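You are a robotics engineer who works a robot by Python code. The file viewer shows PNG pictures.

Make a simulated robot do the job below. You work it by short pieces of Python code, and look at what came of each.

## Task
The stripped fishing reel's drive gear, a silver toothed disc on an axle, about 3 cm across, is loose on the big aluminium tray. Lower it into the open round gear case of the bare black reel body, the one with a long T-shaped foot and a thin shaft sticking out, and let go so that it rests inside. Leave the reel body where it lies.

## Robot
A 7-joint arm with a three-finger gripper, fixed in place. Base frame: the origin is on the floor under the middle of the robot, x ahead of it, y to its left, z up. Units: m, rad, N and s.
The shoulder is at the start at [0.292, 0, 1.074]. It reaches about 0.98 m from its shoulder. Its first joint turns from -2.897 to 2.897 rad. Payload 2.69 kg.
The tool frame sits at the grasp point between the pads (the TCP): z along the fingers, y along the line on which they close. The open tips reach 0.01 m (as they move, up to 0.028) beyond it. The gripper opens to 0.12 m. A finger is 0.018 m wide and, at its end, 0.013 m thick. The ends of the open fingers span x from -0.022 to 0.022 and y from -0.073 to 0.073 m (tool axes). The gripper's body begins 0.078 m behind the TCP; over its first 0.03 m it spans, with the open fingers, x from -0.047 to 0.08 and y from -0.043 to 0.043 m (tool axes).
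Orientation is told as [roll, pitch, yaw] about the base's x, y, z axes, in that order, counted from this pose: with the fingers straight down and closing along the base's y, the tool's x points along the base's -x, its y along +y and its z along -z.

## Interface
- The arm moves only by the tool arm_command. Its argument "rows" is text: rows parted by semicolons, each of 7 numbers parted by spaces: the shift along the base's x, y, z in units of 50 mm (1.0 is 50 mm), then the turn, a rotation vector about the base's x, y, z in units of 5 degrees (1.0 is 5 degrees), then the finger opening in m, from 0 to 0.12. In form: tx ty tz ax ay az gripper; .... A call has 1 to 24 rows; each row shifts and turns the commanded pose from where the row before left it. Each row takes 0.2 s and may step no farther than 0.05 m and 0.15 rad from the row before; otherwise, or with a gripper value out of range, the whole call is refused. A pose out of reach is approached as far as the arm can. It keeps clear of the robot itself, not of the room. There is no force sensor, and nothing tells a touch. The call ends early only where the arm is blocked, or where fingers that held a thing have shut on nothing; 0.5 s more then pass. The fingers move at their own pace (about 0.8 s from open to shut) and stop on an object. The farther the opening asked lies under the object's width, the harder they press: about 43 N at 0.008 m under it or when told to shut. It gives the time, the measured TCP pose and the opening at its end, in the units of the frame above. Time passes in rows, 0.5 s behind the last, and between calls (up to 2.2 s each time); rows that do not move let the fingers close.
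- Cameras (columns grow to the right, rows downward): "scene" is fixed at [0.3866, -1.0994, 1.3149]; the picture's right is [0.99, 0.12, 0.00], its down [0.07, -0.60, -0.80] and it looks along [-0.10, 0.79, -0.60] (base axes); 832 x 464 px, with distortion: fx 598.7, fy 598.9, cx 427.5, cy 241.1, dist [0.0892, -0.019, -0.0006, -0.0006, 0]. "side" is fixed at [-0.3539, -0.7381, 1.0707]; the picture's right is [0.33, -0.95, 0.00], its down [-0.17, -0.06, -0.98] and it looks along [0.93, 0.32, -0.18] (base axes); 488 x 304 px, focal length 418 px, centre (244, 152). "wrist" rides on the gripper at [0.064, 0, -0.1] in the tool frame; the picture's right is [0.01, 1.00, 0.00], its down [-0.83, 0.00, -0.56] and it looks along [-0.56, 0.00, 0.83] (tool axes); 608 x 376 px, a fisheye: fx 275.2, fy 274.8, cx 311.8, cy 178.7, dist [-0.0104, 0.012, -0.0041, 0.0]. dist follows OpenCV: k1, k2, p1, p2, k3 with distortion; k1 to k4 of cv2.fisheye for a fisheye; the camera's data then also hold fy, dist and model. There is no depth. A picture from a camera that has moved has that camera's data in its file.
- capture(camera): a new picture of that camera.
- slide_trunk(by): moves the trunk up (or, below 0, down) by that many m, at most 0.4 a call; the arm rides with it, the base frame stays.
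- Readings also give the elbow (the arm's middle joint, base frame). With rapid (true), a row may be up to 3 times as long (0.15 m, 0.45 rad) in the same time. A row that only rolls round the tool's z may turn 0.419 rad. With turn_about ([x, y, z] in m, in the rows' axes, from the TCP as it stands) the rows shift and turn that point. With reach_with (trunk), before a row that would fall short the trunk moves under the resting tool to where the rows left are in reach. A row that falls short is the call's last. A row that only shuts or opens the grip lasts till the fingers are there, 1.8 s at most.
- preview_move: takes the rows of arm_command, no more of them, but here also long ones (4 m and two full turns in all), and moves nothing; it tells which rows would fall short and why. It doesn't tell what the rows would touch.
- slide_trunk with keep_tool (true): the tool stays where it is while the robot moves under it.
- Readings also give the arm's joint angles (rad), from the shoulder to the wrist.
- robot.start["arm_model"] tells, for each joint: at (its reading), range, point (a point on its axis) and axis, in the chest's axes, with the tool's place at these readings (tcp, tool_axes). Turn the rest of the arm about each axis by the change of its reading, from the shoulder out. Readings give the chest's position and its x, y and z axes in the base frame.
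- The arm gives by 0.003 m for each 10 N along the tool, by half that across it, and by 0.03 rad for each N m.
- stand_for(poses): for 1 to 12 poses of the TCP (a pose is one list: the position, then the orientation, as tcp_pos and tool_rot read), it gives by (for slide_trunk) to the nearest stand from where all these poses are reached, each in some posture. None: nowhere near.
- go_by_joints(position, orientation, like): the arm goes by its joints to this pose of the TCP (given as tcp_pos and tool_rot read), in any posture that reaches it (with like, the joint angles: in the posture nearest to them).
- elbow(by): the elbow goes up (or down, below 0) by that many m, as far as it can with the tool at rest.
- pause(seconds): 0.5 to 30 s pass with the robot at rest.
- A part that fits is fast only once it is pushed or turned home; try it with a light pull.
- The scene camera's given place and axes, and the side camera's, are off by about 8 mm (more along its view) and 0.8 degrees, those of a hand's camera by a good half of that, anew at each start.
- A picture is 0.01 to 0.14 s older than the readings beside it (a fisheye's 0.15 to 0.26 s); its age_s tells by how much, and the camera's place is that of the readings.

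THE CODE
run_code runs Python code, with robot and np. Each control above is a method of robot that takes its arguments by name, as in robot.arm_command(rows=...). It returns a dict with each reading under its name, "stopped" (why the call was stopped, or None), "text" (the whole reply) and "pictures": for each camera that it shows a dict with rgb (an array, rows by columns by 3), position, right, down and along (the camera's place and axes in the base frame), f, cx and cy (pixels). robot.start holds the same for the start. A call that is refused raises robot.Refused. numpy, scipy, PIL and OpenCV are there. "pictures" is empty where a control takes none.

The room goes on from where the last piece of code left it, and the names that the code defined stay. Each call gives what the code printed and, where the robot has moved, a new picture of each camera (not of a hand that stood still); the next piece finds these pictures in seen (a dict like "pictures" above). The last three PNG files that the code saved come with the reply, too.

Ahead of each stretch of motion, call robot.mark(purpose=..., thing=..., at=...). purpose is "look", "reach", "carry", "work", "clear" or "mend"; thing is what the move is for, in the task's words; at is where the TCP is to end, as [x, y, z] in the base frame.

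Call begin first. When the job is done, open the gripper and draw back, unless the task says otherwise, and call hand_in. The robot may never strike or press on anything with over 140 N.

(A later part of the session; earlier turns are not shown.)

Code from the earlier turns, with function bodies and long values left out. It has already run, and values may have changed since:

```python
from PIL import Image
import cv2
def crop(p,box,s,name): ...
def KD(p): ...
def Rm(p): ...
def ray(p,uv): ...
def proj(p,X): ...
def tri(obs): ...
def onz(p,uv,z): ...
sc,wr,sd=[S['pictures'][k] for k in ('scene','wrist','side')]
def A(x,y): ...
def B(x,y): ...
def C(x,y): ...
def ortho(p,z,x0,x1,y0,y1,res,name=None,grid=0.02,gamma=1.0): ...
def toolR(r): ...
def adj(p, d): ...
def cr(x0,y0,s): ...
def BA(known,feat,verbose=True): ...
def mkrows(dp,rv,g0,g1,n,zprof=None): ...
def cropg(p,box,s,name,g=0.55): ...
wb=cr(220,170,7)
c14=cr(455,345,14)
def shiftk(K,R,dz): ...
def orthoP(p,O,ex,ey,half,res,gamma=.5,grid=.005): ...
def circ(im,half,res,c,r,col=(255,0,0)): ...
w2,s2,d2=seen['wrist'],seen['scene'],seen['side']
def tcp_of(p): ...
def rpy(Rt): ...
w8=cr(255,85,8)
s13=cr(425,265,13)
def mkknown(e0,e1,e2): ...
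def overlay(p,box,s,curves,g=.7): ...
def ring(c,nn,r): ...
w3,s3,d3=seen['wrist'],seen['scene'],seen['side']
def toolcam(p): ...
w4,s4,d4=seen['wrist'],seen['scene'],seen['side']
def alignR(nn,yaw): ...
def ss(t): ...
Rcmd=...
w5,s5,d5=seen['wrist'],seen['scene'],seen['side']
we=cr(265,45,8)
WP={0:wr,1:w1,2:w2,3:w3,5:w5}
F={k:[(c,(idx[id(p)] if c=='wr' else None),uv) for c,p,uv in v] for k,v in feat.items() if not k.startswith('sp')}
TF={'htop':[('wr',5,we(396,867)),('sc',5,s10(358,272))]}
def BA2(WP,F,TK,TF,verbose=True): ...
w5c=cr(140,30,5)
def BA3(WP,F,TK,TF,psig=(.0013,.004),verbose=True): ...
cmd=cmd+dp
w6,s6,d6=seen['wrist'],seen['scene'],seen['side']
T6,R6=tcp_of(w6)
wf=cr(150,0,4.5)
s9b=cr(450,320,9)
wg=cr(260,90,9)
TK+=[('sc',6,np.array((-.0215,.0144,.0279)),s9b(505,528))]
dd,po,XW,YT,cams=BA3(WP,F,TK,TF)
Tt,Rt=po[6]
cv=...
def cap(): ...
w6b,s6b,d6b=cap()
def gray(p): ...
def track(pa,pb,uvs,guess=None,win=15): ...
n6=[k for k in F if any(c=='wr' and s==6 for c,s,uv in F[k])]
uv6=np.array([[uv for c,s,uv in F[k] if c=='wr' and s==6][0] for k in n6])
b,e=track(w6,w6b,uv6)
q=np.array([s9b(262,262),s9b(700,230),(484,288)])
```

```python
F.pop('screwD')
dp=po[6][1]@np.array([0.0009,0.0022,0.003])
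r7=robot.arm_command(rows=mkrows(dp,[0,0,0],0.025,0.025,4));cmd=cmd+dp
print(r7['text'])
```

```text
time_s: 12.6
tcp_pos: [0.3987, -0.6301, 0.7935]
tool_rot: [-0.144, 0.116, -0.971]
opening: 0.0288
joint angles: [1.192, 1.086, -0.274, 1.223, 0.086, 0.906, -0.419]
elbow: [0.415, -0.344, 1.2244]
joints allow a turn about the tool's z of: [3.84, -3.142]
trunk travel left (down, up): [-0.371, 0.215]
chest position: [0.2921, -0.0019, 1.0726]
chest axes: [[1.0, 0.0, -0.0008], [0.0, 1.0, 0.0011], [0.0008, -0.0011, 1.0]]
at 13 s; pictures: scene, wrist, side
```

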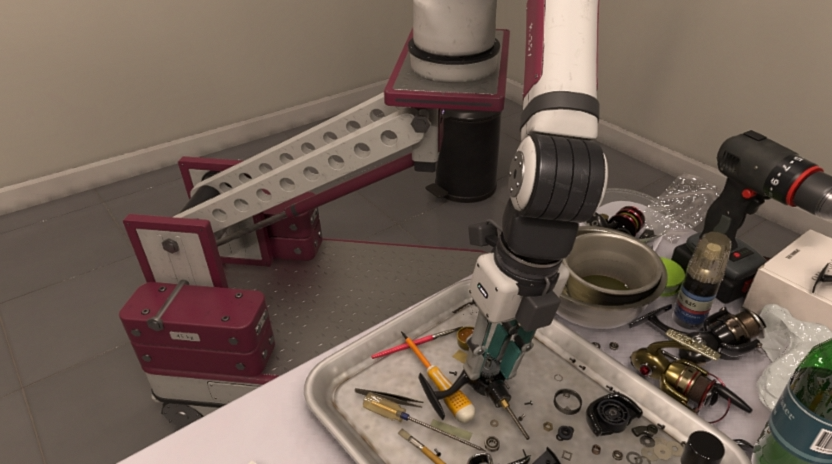

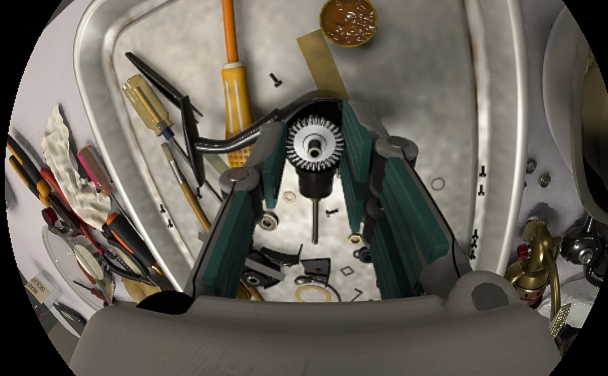

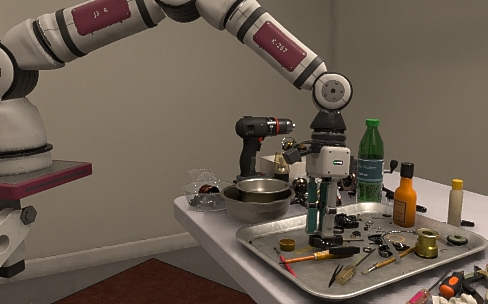

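```python
SP={6:s6}
def newstop(k,prev):
    global dd,po,XW,YT,cams,TK
    w,s,sdp=cap();WP[k]=w;SP[k]=s
    nm=[n_ for n_ in F if any(c=='wr' and st==prev for c,st,uv in F[n_])]
    uv=np.array([[u_ for c,st,u_ in F[n_] if c=='wr' and st==prev][0] for n_ in nm])
    Tk,Rk=tcp_of(w);Tp,Rp_=tcp_of(WP[prev])
    Tg=po[prev][0]+Tk-Tp
    guess=proj(cams['wr'],np.array([po[prev][1].T@(XW[n_]-Tg) for n_ in nm]))
    out=[]
    for n_,a,g in zip(nm,uv,guess):
        hw=30 if n_=='grease' else 8
        tp=cv2.getRectSubPix(gray(WP[prev]).astype(np.float32),(2*hw+1,2*hw+1) if n_!='grease' else (61,31),tuple(map(float,a)))
        best=(-2,None);c=g.copy()
        for step,rng in ((1,5),(.25,4),(.06,4)):
            for i in range(-rng,rng+1):
                for j in range(-rng,rng+1):
                    q=c+np.array([i,j])*step
                    pp=cv2.getRectSubPix(gw.setdefault(k,gray(w).astype(np.float32)),tp.shape[::-1],tuple(map(float,q)))
                    v=np.corrcoef(pp.ravel(),tp.ravel())[0,1]
                    if v>best[0]: best=(v,q)
            c=best[1]
        out.append((n_,round(best[0],2),np.round(c-a,1).tolist()))
        F[n_]=[o for o in F[n_] if not(o[0]=='wr' and o[1]==k)]
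        if best[0]>.85: F[n_].append(('wr',k,tuple(c)))
    print(out)
    dd,po,XW,YT,cams=BA3(WP,F,TK,TF,verbose=False)
    for n_ in ('bore','bossA','shaft'): print(n_,po[prev][1].T@(XW[n_]-po[prev][0]),po[k][1].T@(XW[n_]-po[k][0]))
    print('cmd',cmd,'fit',po[k][0],rpy(po[k][1]),'read',Tk)
    print('gear in hand shift',track(WP[5],w,[we(396,867),we(396,710)])[0]-[we(396,867),we(396,710)])
    q=np.array([A(828,950),A(183,572),A(318,825),c14(700,820)]);print('reel shift in scene',(track(sc,s,q)[0]-q).round(2).tolist())
    Tt,Rt=po[k];b=Rt.T@(XW['bore']-Tt)
    cv=[(ring(b,[0,0,1],.007),(0,255,0)),(ring(b,[0,0,1],.0036),(0,255,0)),(ring(np.array([-.0009,.0001,b[2]]),[0,0,1],.00325),(255,0,0)),(ring(b-[0,0,.0094],[0,0,1],.017),(255,255,0))]
    Image.fromarray(overlay({**cams['wr'],'rgb':w['rgb']},(270,80,360,220),8,cv,.55)).save('a.png')
    cropg(s,(460,340,520,400),16,'b.png',.6)
    cropg(sdp,(295,210,355,260),16,'c.png',.55)
gw={}
newstop(7,6)
```

```text
[('grease', np.float64(0.78), [-1.6, -0.5]), ('shaft', np.float64(0.99), [-2.3, 5.6]), ('bearing', np.float64(0.91), [-3.1, 5.3]), ('washer', np.float64(0.95), [-3.2, 5.0]), ('tape', np.float64(1.0), [-3.6, 0.5]), ('foot0', np.float64(0.99), [-6.3, 2.7]), ('foot1', np.float64(0.94), [-5.1, 4.6]), ('screwA', np.float64(0.99), [-4.1, 2.2]), ('tweez', np.float64(0.99), [-5.5, 3.0]), ('screwB', np.float64(0.97), [-4.2, 4.0]), ('screwC', np.float64(0.99), [-3.8, 4.1]), ('knob', np.float64(0.99), [-4.7, 3.6])]
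bore [0.0003 0.0029 0.0464] [0.0003 0.0011 0.0409]
bossA [0.0166 0.0151 0.0369] [0.0166 0.0133 0.0314]
shaft [-0.0881  0.0032  0.0424] [-0.0881  0.0014  0.0368]
cmd [ 0.3999 -0.6295  0.7932] fit [ 0.398  -0.6294  0.7944] [-0.1439  0.1142 -0.9746] read [ 0.3984 -0.6297  0.7961]
gear in hand shift [[-0.1154  0.1358]
 [-0.5018 -0.1273]]
reel shift in scene [[26.26, 36.62], [0.37, 0.64], [0.04, -0.03], [0.52, 0.25]]
at 13 s; pictures: a.png, b.png, c.png
```

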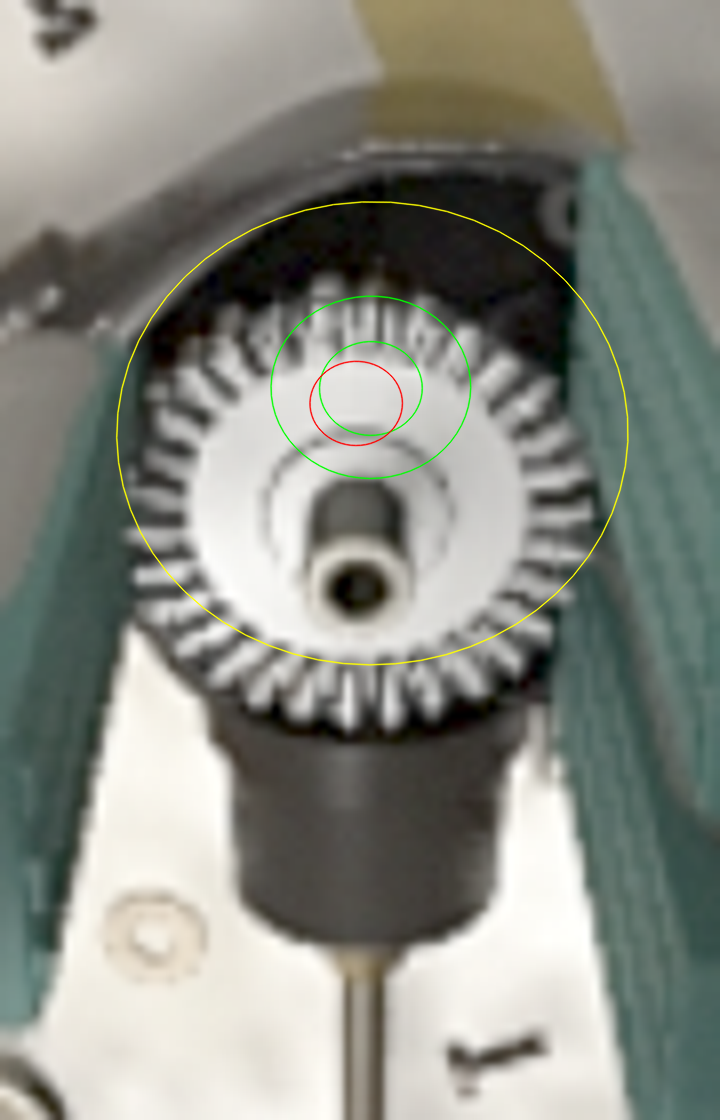

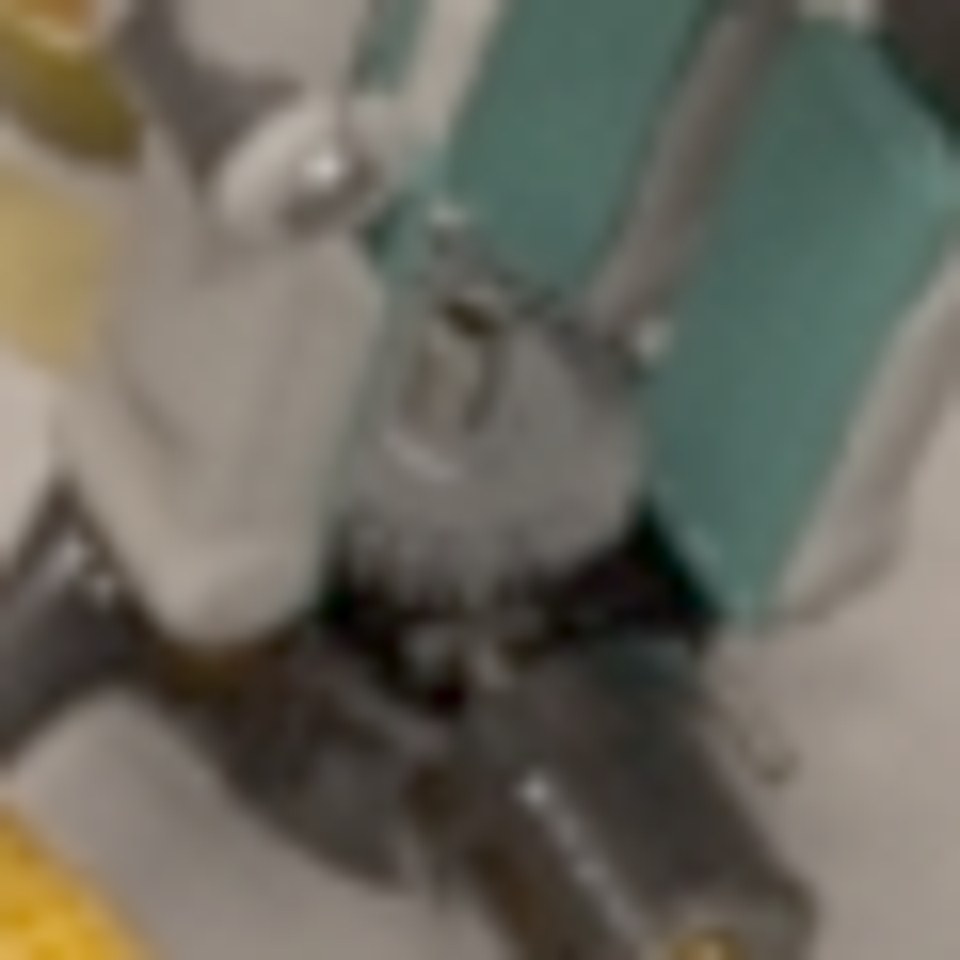

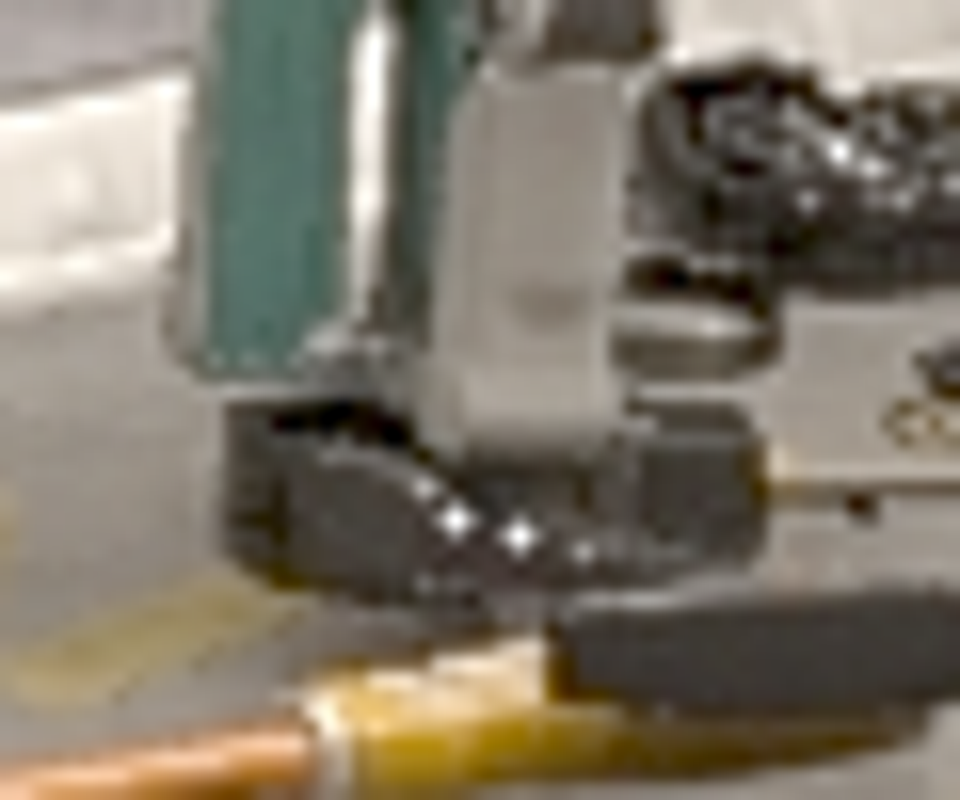

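```python
from scipy.optimize import minimize
from scipy.ndimage import map_coordinates
WT=cams['wr']
def fitcirc(p,z,c0,r0,sign,dr=.0005):
    g=gray(p).astype(float);th=np.linspace(0,2*np.pi,360,endpoint=False)
    def samp(c,r):
        uv=proj(WT,np.c_[c[0]+r*np.cos(th),c[1]+r*np.sin(th),np.full(len(th),z)])
        return map_coordinates(g,[uv[:,1],uv[:,0]],order=1)
    f=lambda v:-sign*np.mean(samp(v[:2]/1e3,v[2]/1e3-dr)-samp(v[:2]/1e3,v[2]/1e3+dr))
    v0=np.r_[c0[:2],r0]*1e3
    s=minimize(f,v0,method='Nelder-Mead',options=dict(initial_simplex=np.vstack([v0,v0+np.eye(3)*.3]),xatol=1e-3))
    return s.x.round(2),round(-s.fun)
for nm,p,z,uvd,uvt in [('w2',w2,.0376,w8(480,381),w8(481,445)),('w3',w3,.0245,w8(478,453),w8(478,525)),('w4',w4,.0238,w8(476,468),w8(475,548)),('w5',w5,.0238,w8(476,468),w8(475,548)),('w6',w6,.0238,w8(476,468),w8(475,548)),('w7',WP[7],.0238,w8(476,468),w8(475,548))]:
    a=fitcirc(p,z,onz(WT,uvd,z),.0107,1);b=fitcirc(p,z-.0118,onz(WT,uvt,z-.0118),.002,-1)
    print(nm,a,b,(b[0]-a[0])[:2])
for k in (2,3): print(k,po[k][1].T@(XW['disc']-po[k][0]),po[k][1].T@(XW['gtop']-po[k][0]),po[k][1].T@[0,0,.0118])
```

```text
w2 (array([-1.11,  0.27, 10.59]), 87) (array([-0.22,  0.3 ,  1.94]), 174) [0.89 0.03]
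w3 (array([-0.21,  0.04, 10.51]), 91) (array([0.7 , 0.05, 1.95]), 182) [0.91 0.01]
w4 (array([-1.05, -0.02, 10.74]), 97) (array([-0.38, -0.05,  1.97]), 185) [ 0.67 -0.03]
w5 (array([-1.05,  0.02, 10.72]), 102) (array([-0.4 , -0.02,  1.99]), 157) [ 0.65 -0.04]
w6 (array([-1.04,  0.02, 10.71]), 92) (array([-0.4 , -0.03,  1.98]), 137) [ 0.64 -0.05]
w7 (array([-1.04,  0.02, 10.71]), 91) (array([-0.4 , -0.02,  1.98]), 136) [ 0.64 -0.04]
2 [-0.0008  0.0004  0.0378] [-0.0002  0.0004  0.0262] [-0.     -0.     -0.0118]
3 [0.     0.0001 0.0245] [0.0008 0.0001 0.0129] [ 0.0001 -0.     -0.0118]
at 13 s; pictures: none, as the robot has not moved
```

```python
dp=po[7][1]@np.array([0.0004,0.0009,0.0])
r8=robot.arm_command(rows=mkrows(dp,[0,0,0],0.025,0.025,1));cmd=cmd+dp
print(r8['text'])
```

```text
time_s: 13.1
tcp_pos: [0.3993, -0.6285, 0.7964]
tool_rot: [-0.144, 0.114, -0.971]
opening: 0.0288
joint angles: [1.189, 1.084, -0.274, 1.229, 0.086, 0.902, -0.417]
elbow: [0.419, -0.3404, 1.2269]
joints allow a turn about the tool's z of: [3.84, -3.142]
trunk travel left (down, up): [-0.371, 0.215]
chest position: [0.2921, -0.0019, 1.0726]
chest axes: [[1.0, 0.0, -0.0008], [0.0, 1.0, 0.0011], [0.0008, -0.0011, 1.0]]
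at 13 s; pictures: scene, wrist, side
```

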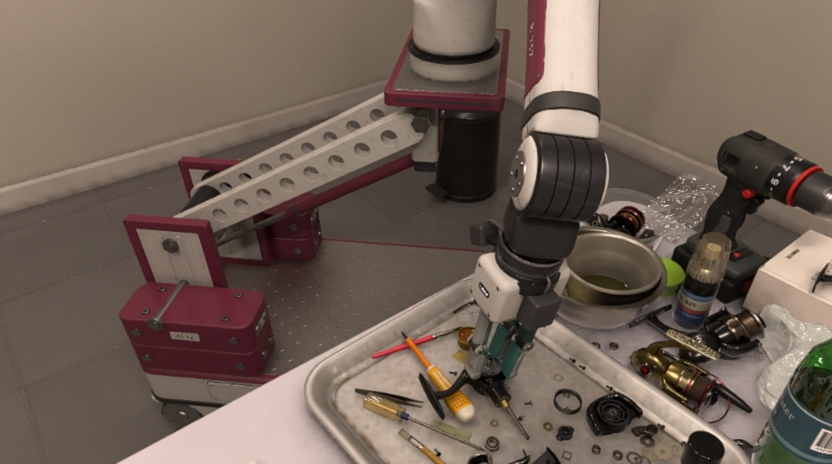

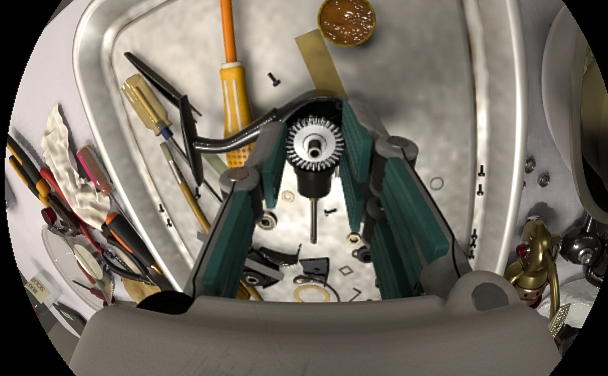

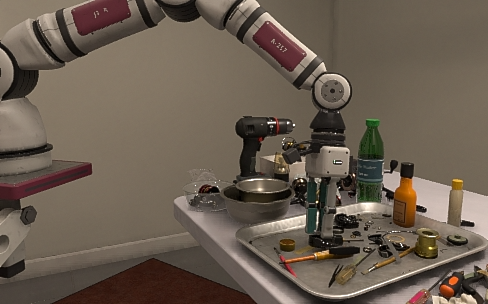

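```python
newstop(8,7)
```

```text
[('shaft', np.float64(0.99), [-1.6, -0.4]), ('bearing', np.float64(0.91), [-1.3, -0.6]), ('washer', np.float64(0.89), [-1.0, -0.4]), ('tape', np.float64(1.0), [-1.8, -0.8]), ('foot0', np.float64(1.0), [-1.6, -0.7]), ('foot1', np.float64(0.99), [-1.4, -0.5]), ('screwA', np.float64(0.99), [-1.7, -0.5]), ('tweez', np.float64(1.0), [-1.3, -0.4]), ('screwB', np.float64(0.99), [-1.0, -0.4]), ('screwC', np.float64(0.99), [-1.1, -0.4]), ('knob', np.float64(1.0), [-1.7, -0.6])]
bore [0.0003 0.0011 0.0409] [0.0006 0.0002 0.0409]
bossA [0.0166 0.0133 0.0315] [0.017  0.0123 0.0315]
shaft [-0.0881  0.0013  0.0368] [-0.0877  0.0004  0.0368]
cmd [ 0.4004 -0.6287  0.7931] fit [ 0.3991 -0.6291  0.7945] [-0.1448  0.1144 -0.9745] read [ 0.3997 -0.629   0.7955]
gear in hand shift [[-0.1664  0.2366]
 [-0.682  -0.2407]]
reel shift in scene [[24.68, 34.18], [0.37, 0.65], [0.04, -0.01], [0.5, 0.24]]
at 13 s; pictures: a.png, b.png, c.png
```

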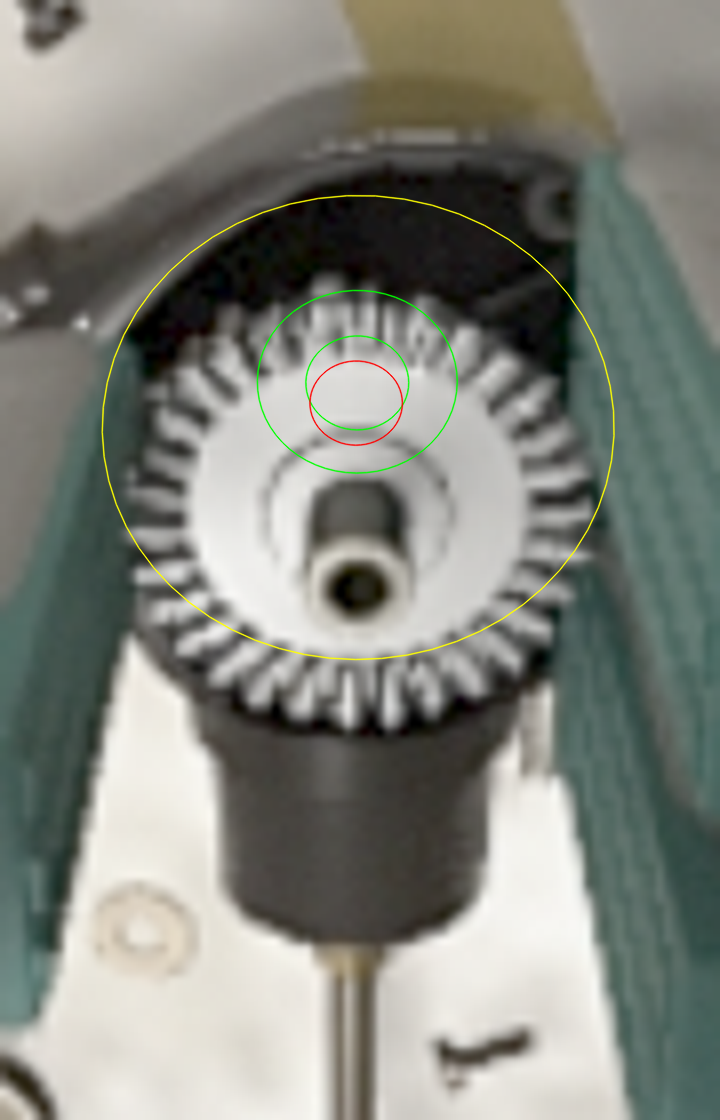

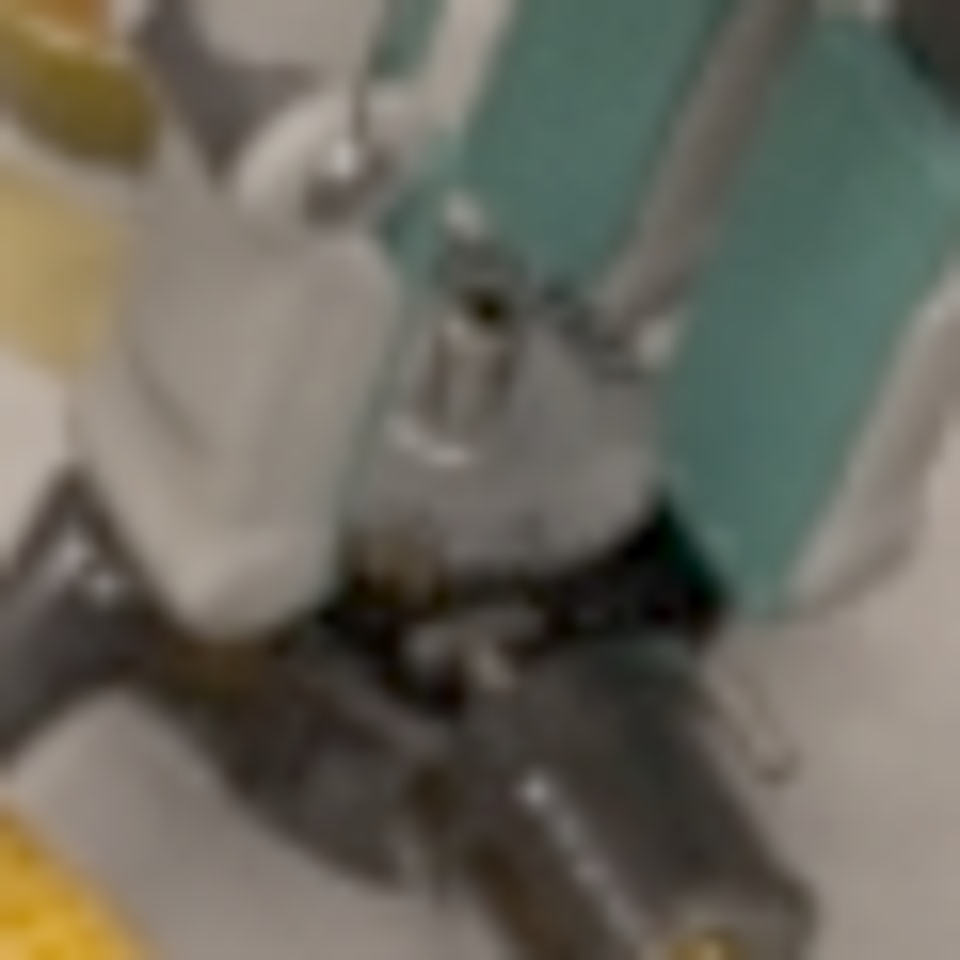

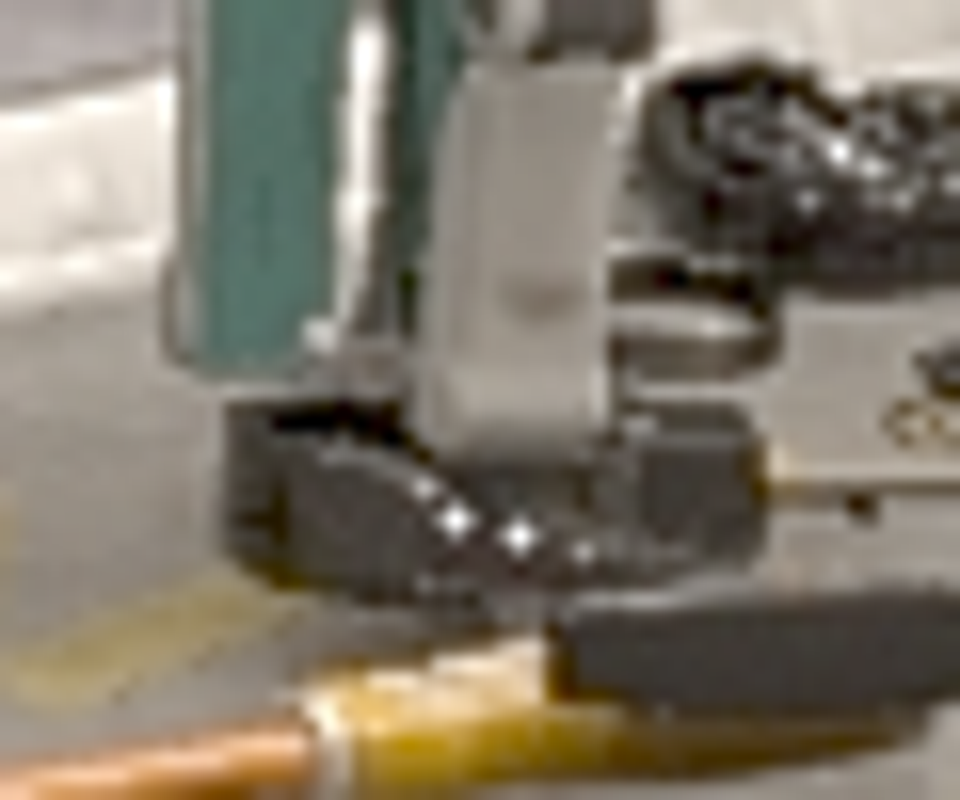

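```python
Rt=po[8][1]
steps=[Rt@np.array(v) for v in ([0.0007,0,0],[0.0001,0,0.0005],[0,0,0.0010],[0,0,0.0009],[0,0,0.0004])]
r9=robot.arm_command(rows='; '.join('%.5f %.5f %.5f 0 0 0 0.025'%tuple(v/.05) for v in steps));cmd=cmd+sum(steps)
print(r9['text'])
```

```text
time_s: 14.2
tcp_pos: [0.3982, -0.6277, 0.7942]
tool_rot: [-0.144, 0.114, -0.971]
opening: 0.0288
joint angles: [1.19, 1.086, -0.274, 1.23, 0.086, 0.899, -0.419]
elbow: [0.4156, -0.3393, 1.2244]
joints allow a turn about the tool's z of: [3.84, -3.142]
trunk travel left (down, up): [-0.371, 0.215]
chest position: [0.2921, -0.0018, 1.0726]
chest axes: [[1.0, 0.0, -0.0008], [0.0, 1.0, 0.0011], [0.0008, -0.0011, 1.0]]
at 14 s; pictures: scene, wrist, side
```

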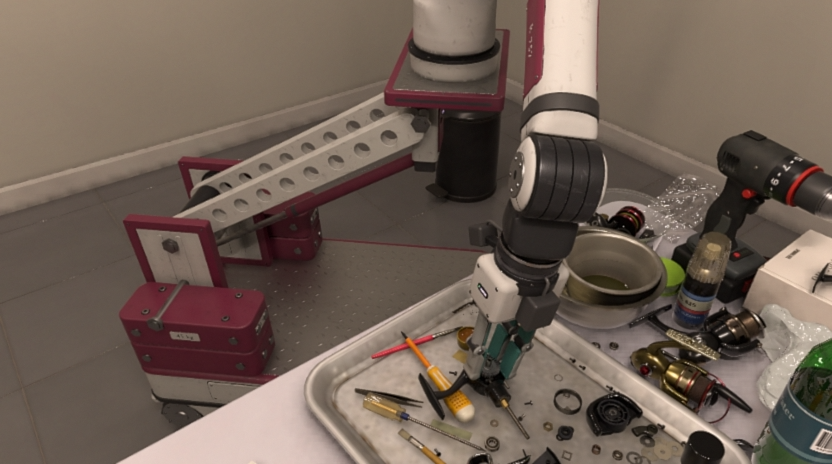

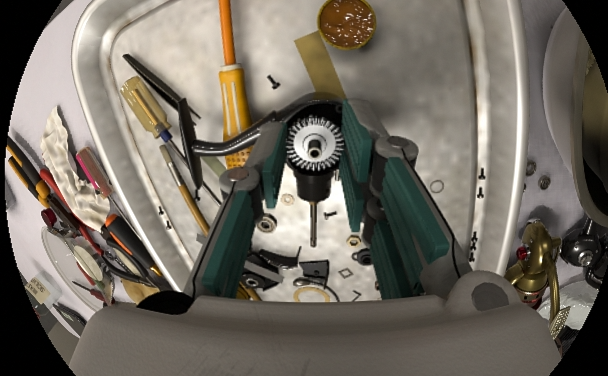

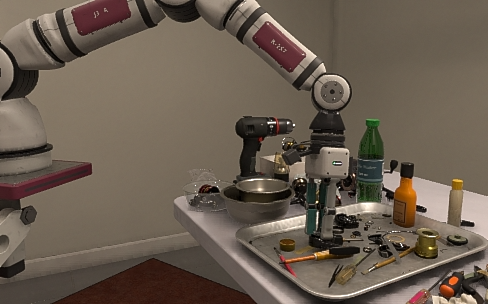

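```python
newstop(9,8)
WT=cams['wr']
for k in (7,8,9):
    p=WP[k];z=.0238
    a=fitcirc(p,z,onz(WT,w8(476,468),z),.0107,1);b=fitcirc(p,z-.0118,onz(WT,w8(475,548),z-.0118),.002,-1);print(k,a,b,(b[0]-a[0])[:2])
def ncc(pa,pb,a,hw=6):
    ga,gb=gray(pa).astype(np.float32),gray(pb).astype(np.float32);a=np.array(a,float)
    tp=cv2.getRectSubPix(ga,(2*hw+1,)*2,tuple(a));best=(-2,a);c=a
    for step,rng in ((1,4),(.25,4),(.06,4)):
        for i in range(-rng,rng+1):
            for j in range(-rng,rng+1):
                q=c+np.array([i,j])*step;v=np.corrcoef(cv2.getRectSubPix(gb,tp.shape,tuple(q)).ravel(),tp.ravel())[0,1]
                if v>best[0]: best=(v,q)
        c=best[1]
    return (c-a).round(2).tolist(),round(float(best[0]),2)
print('reel',[ncc(sc,SP[9],q) for q in (A(828,950),A(183,572),A(318,825),c14(700,820))])
print('hand',[ncc(SP[8],SP[9],q) for q in ((481,350),(528,347),(484,290))])
```

```text
[('shaft', np.float64(0.99), [-0.3, 3.5]), ('bearing', np.float64(0.94), [-0.2, 3.0]), ('washer', np.float64(0.93), [-0.3, 2.8]), ('tape', np.float64(1.0), [-0.5, 2.4]), ('foot0', np.float64(1.0), [-1.0, 2.8]), ('foot1', np.float64(0.98), [-0.7, 2.7]), ('screwA', np.float64(1.0), [-0.5, 2.6]), ('tweez', np.float64(0.99), [-1.1, 2.4]), ('screwB', np.float64(0.99), [-0.4, 2.2]), ('screwC', np.float64(0.98), [-0.5, 2.1]), ('knob', np.float64(1.0), [-0.8, 3.0])]
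bore [0.0007 0.0002 0.0409] [-0.0005  0.      0.0389]
bossA [0.017  0.0123 0.0315] [0.0159 0.0122 0.0295]
shaft [-0.0877  0.0003  0.0368] [-0.0888  0.0001  0.0347]
cmd [ 0.3994 -0.628   0.7905] fit [ 0.3983 -0.6282  0.7926] [-0.1467  0.115  -0.9743] read [ 0.3978 -0.6292  0.7922]
gear in hand shift [[-0.094   0.1179]
 [-0.4074 -0.1215]]
reel shift in scene [[26.37, 35.76], [0.16, 0.93], [-0.06, 0.04], [0.39, 0.12]]
7 (array([-1.04,  0.02, 10.71]), 91) (array([-0.4 , -0.02,  1.98]), 136) [ 0.64 -0.04]
8 (array([-1.04,  0.03, 10.71]), 85) (array([-0.4 , -0.02,  1.99]), 127) [ 0.64 -0.05]
9 (array([-1.04,  0.02, 10.71]), 93) (array([-0.39, -0.01,  1.99]), 138) [ 0.65 -0.03]
reel [([0.19, -0.44], 0.98), ([-0.19, 0.37], 1.0), ([-0.06, 0.06], 1.0), ([0.0, -0.12], 0.93)]
hand [([-1.0, 0.62], 0.98), ([-1.19, 0.63], 0.98), ([-1.25, 0.5], 0.95)]
at 14 s; pictures: a.png, b.png, c.png
```

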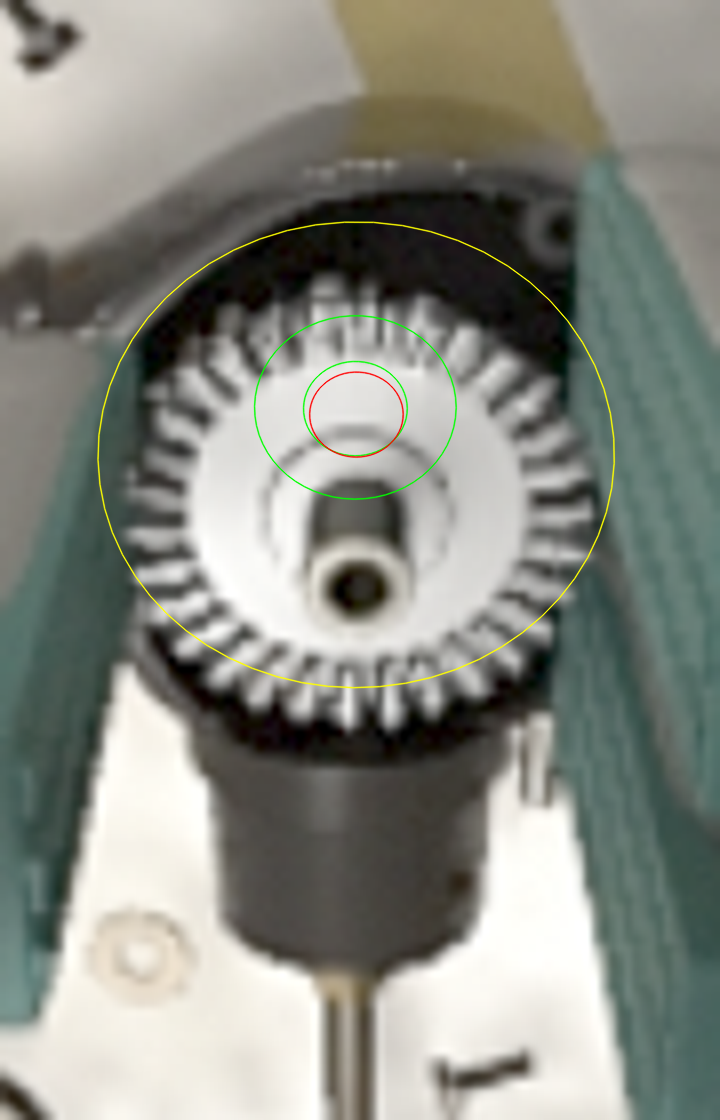

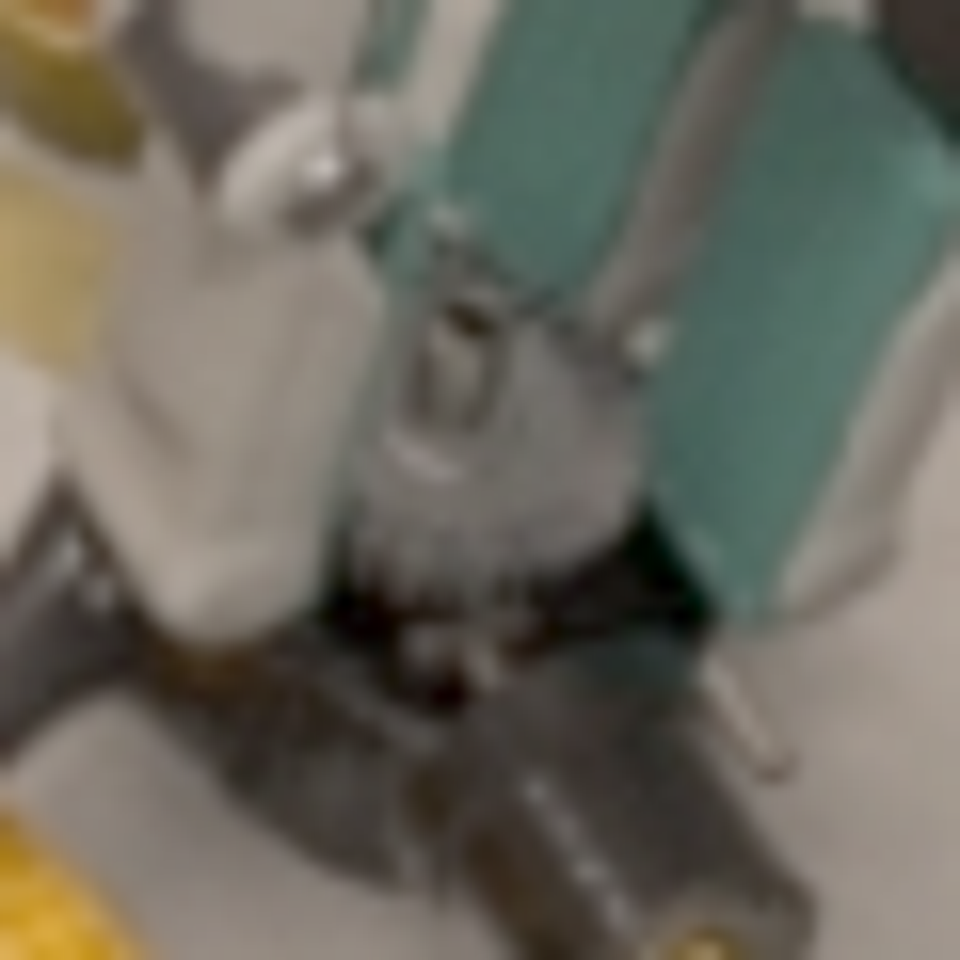

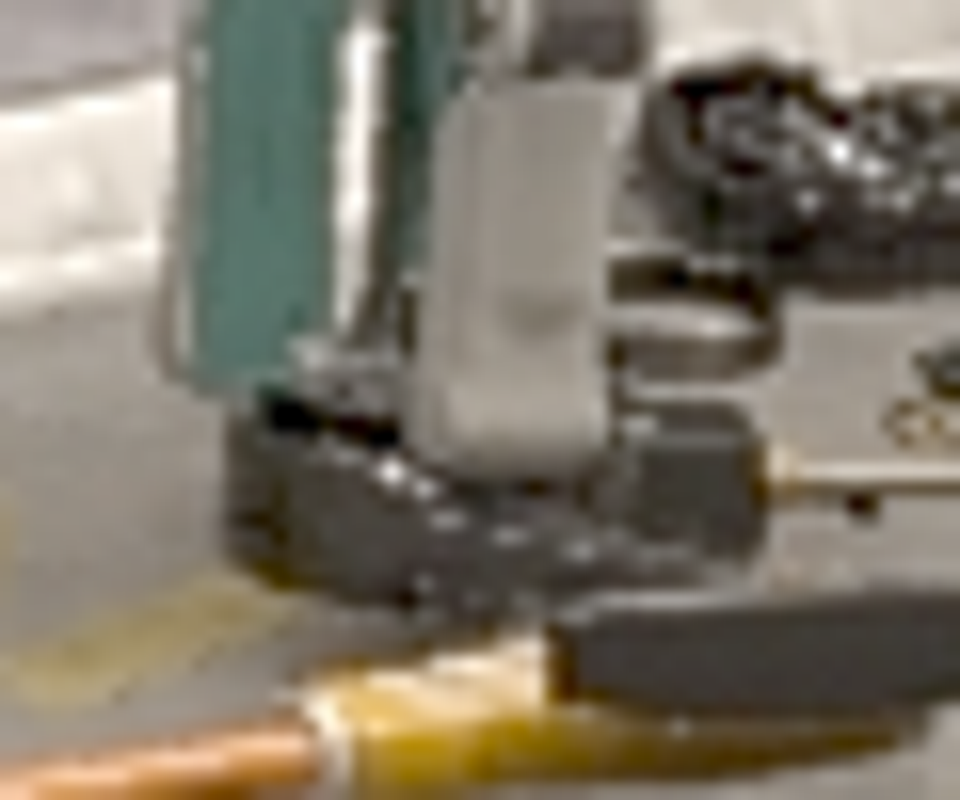

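```python
w9,s9p,d9=cap()
print('8->9 reel',[ncc(SP[8],SP[9],q) for q in (A(828,950),A(183,572),A(318,825),c14(700,820),A(350,670))])
print('0->8 reel',[ncc(sc,SP[8],q) for q in (A(828,950),A(183,572),A(318,825),c14(700,820),A(350,670))])
print('screwdriver',[ncc(SP[8],SP[9],q) for q in (A(450,800),A(250,530),A(90,340))])
# rim outline from several views on planes parallel to the rim
Tt,Rt=po[5];bore=XW['bore'];nR=-Rt[:,2];exR=Rt[:,1];eyR=Rt[:,0]
def worldcam(k):
    q=dict(cams['wr']);Tk,Rk=po[k];q['position']=Tk+Rk@q['position']
    for a in ('right','down','along'): q[a]=Rk@q[a]
    q['rgb']=WP[k]['rgb'];return q
ims=[]
for p in ({**cams['sc'],'rgb':s5['rgb']},worldcam(5),worldcam(1),worldcam(2)):
    im=orthoP(p,bore+nR*.0094,exR,eyR,.03,.0001);ims.append(im)
# outer rim traced in the top view
W5=worldcam(5)
def onplane(p,uv,O,nn_):
    o,dv=ray(p,uv);return o+dv*((O-o)@nn_)/(dv@nn_)
inner=[(165,520),(172,470),(200,415),(245,368),(300,335),(360,318),(420,313),(480,322),(530,345),(570,385),(590,440)]
IP=np.array([onplane(W5,we(*q),bore+nR*.0094,nR) for q in inner])-bore
for im in ims:
    for q in IP: cv2.circle(im,(int((.03+q@exR)/.0001),int((.03-q@eyR)/.0001)),2,(255,0,0),-1)
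    circ(im,.03,.0001,(0,0),.015,(0,255,0))
Image.fromarray(np.vstack([np.hstack(ims[:2]),np.hstack(ims[2:])])).save('a.png')
cropg(w5,(280,75,345,130),16,'b.png',.5)
a=np.hstack([overlay({**cams['sd'],'rgb':q['rgb']},(300,222,345,255),14,[],.55) for q in (d5,d9)]);Image.fromarray(a).save('c.png')
```

```text
8->9 reel [([0.0, -0.38], 0.99), ([-0.19, 0.31], 1.0), ([-0.12, 0.06], 1.0), ([-0.12, -0.18], 1.0), ([-0.19, 0.06], 1.0)]
0->8 reel [([0.13, -0.18], 0.98), ([0.0, 0.06], 1.0), ([0.06, 0.06], 1.0), ([0.12, 0.06], 0.94), ([-0.06, 0.0], 1.0)]
screwdriver [([-0.06, 0.19], 1.0), ([0.06, 0.0], 1.0), ([-0.06, 0.0], 1.0)]
at 14 s; pictures: a.png, b.png, c.png
```

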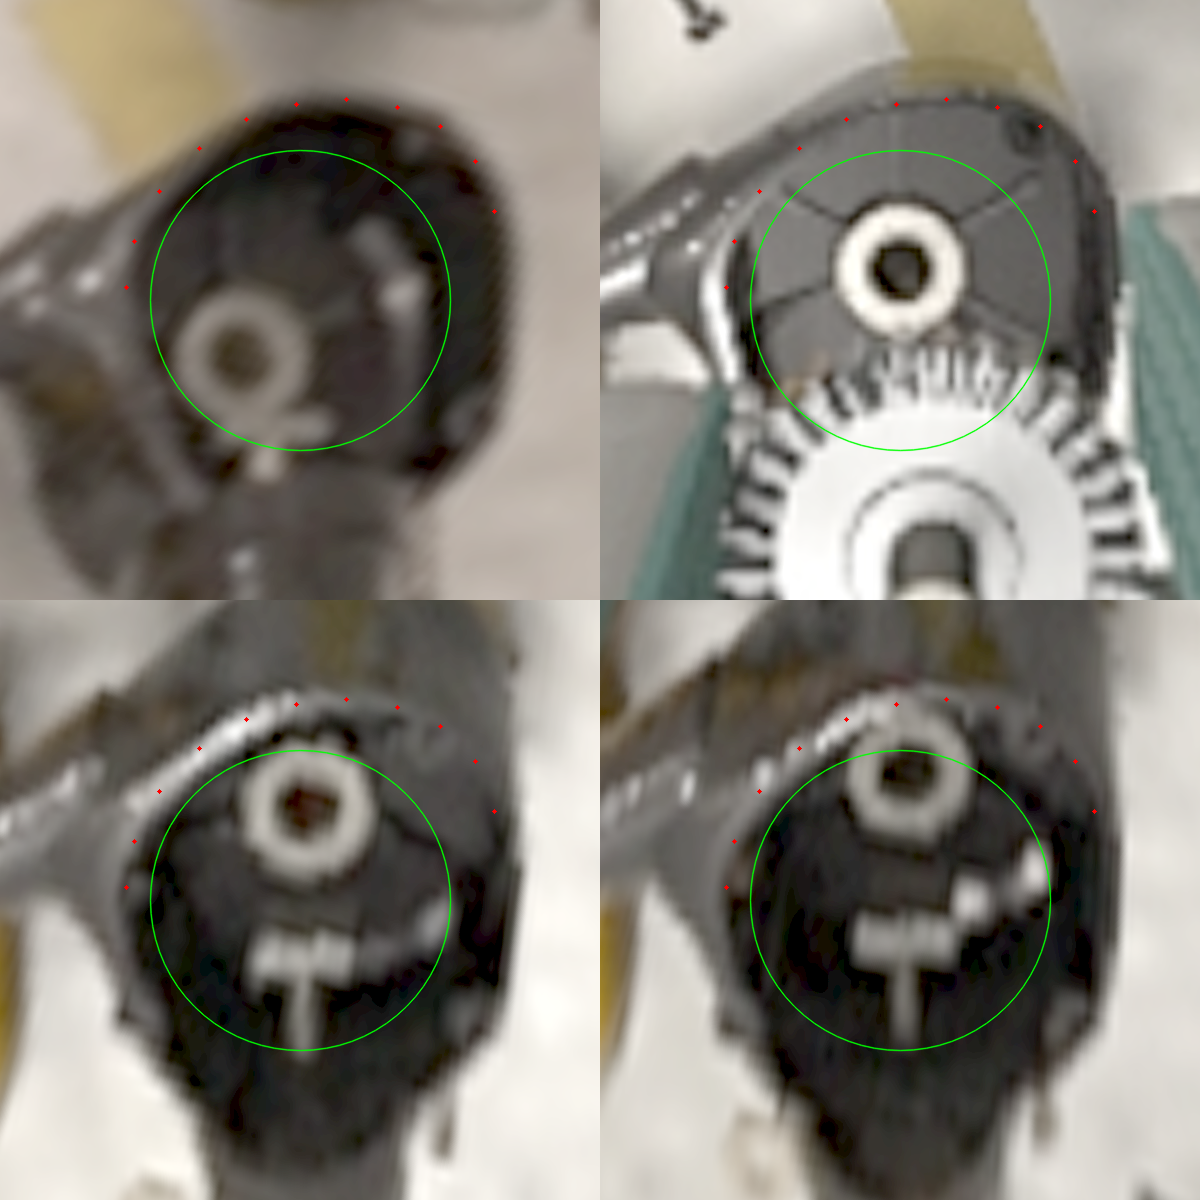

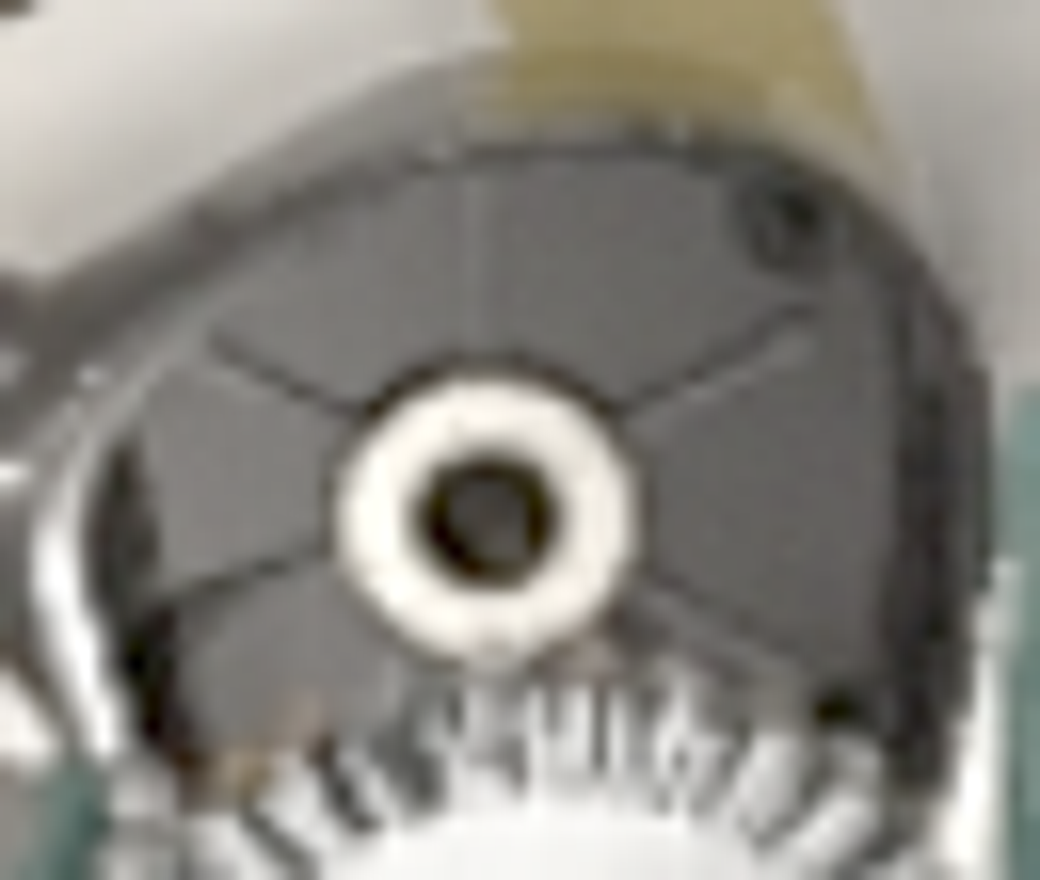

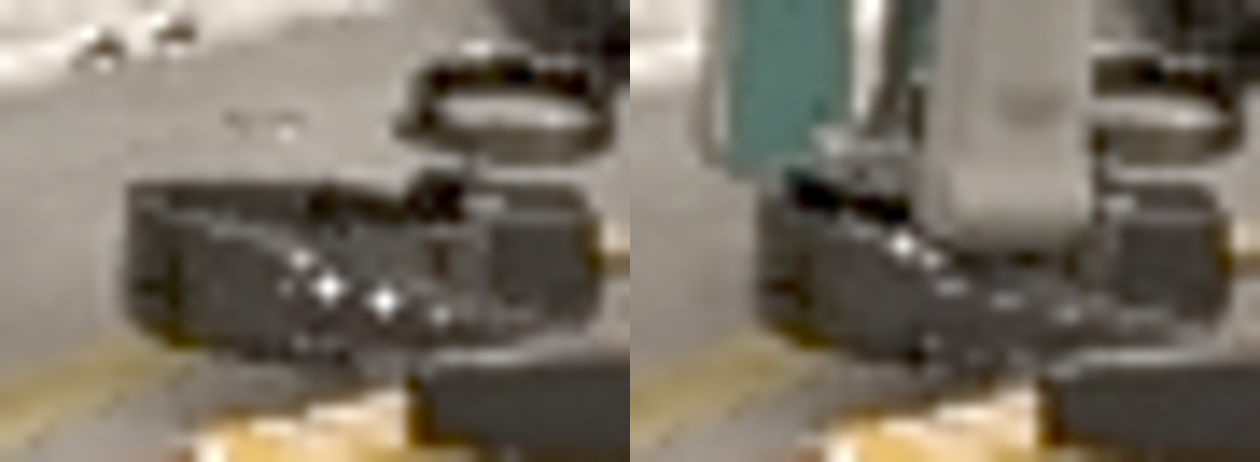

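```python
import copy
F2=copy.deepcopy(F);WP2=dict(WP);WP2[4]=w4
def setobs(n_,k,uv):
    F2[n_]=[o for o in F2.get(n_,[]) if not(o[0]=='wr' and o[1]==k)]+[('wr',k,tuple(uv))]
po[4]=po[3];WP[4]=w4
# tray texture features, matched through the tray plane
def planematch(ka,kb,P,hw=.007,res=.0005):
    ca,cb=worldcam(ka),worldcam(kb);a=np.arange(-hw,hw+1e-9,res);gx,gy=np.meshgrid(a,a)
    Q=P+np.c_[gx.ravel(),gy.ravel(),0*gx.ravel()]
    ua,ub=proj(ca,Q),proj(cb,Q);ga,gb=GR[ka],GR[kb]
    tp=map_coordinates(ga,[ua[:,1],ua[:,0]],order=1);best=(-2,np.zeros(2));c=np.zeros(2)
    for step,rng in ((1,5),(.25,3),(.06,3)):
        for i in range(-rng,rng+1):
            for j in range(-rng,rng+1):
                q=c+np.array([i,j])*step;v=np.corrcoef(map_coordinates(gb,[ub[:,1]+q[1],ub[:,0]+q[0]],order=1),tp)[0,1]
                if v>best[0]: best=(v,q)
        c=best[1]
    return proj(cb,P)[0]+c,best[0]
GR={k:gray(WP[k]).astype(float) for k in WP}
mask=np.zeros((376,608),np.uint8);mask[130:270,100:190]=255;mask[80:104,300:345]=255;mask[92:112,375:400]=255;mask[200:296,275:345]=255;mask[265:296,345:380]=255;mask[143:162,190:242]=255
cs=cv2.goodFeaturesToTrack(gray(w3),26,.01,9,mask=mask).reshape(-1,2)
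cnt=0
for i,c_ in enumerate(cs):
    P_=onz(worldcam(3),c_,.744);obs=[]
    for k in (1,2,4):
        uv,v=planematch(3,k,P_)
        if v>.93: obs.append((k,uv))
    if len(obs)>=2:
        cnt+=1;setobs('t%d'%i,3,c_)
        for k,uv in obs: setobs('t%d'%i,k,uv)
print(cnt)
for k,z,uvt in [(2,.026,w8(481,445)),(3,.0127,w8(478,525))]:
    b=fitcirc(WP[k],z,onz(WT,uvt,z),.002,-1)[0];setobs('gtop',k,proj(WT,[b[0]/1e3,b[1]/1e3,z])[0])
for k in (3,4):
    for n_ in ('tape','ring','bore','screwA'):
        uv,v=planematch(2 if n_ in('bore',) else 1,k,XW[n_])
        if v>.9: setobs(n_,k,uv);print(n_,k,round(v,2))
for n_ in ('shaft','foot0','foot1','knob'): F2[n_]=[o for o in F2[n_] if o[1]!=9]
TK2=[a for a in TK if a[0]=='wr' or a[1] in (0,1,5)]+[('sc',4,np.array((-.0215,.0144,.0279)),s13(727,737))]
dd2,po2,XW2,YT2,cams2=BA3(WP2,F2,TK2,{},verbose=False)
uvtop=proj(WT,[-.0004,-.00002,.012])[0]
ztop=(po2[4][1].T@(XW2['gtop']-po2[4][0]))
print('gtop in tool4',ztop,'disc',po2[4][1].T@(XW2['disc']-po2[4][0]),'floor',po2[4][0][2]-XW2['tape'][2],'len',XW2['gtop'][2]-XW2['tape'][2])
top=onz(cams2['wr'],uvtop,ztop[2]);print('top in hand',top)
for k in (7,8,9): print(k,po2[k][1].T@(XW2['bore']-po2[k][0]),po2[k][1].T@(XW2['bossA']-po2[k][0]))
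print(rpy(po2[2][1]),rpy(po2[3][1]),rpy(po2[4][1]))
WP.pop(4)
```

```text
15
gtop in tool4 [-0.0005  0.001   0.0114] disc [-0.001   0.001   0.0233] floor 0.03931225725788845 len 0.027876079618090133
top in hand [-0.0001 -0.      0.0114]
7 [-0.      0.0011  0.0414] [0.0164 0.0133 0.0319]
8 [0.0004 0.0002 0.0415] [0.0168 0.0124 0.0319]
9 [-0.0007  0.0001  0.0393] [0.0157 0.0123 0.0297]
[-0.0024  0.0024 -1.0214] [-0.0018  0.0035 -1.0095] [-0.0016 -0.003  -1.0078]
at 14 s; pictures: none, as the robot has not moved
```

```python
dp=po[9][1]@np.array([-0.0008,0.0,0.0])
r10=robot.arm_command(rows=mkrows(dp,[0,0,0],0.025,0.025,4));cmd=cmd+dp
print(r10['text'])
```

```text
time_s: 15.1
tcp_pos: [0.3981, -0.6278, 0.794]
tool_rot: [-0.149, 0.112, -0.974]
opening: 0.0288
joint angles: [1.189, 1.087, -0.276, 1.23, 0.084, 0.897, -0.415]
elbow: [0.4165, -0.3425, 1.2248]
joints allow a turn about the tool's z of: [3.84, -3.142]
trunk travel left (down, up): [-0.371, 0.215]
chest position: [0.292, -0.0017, 1.0726]
chest axes: [[1.0, 0.0, -0.0007], [0.0, 1.0, 0.001], [0.0007, -0.001, 1.0]]
at 15 s; pictures: scene, wrist, side
```

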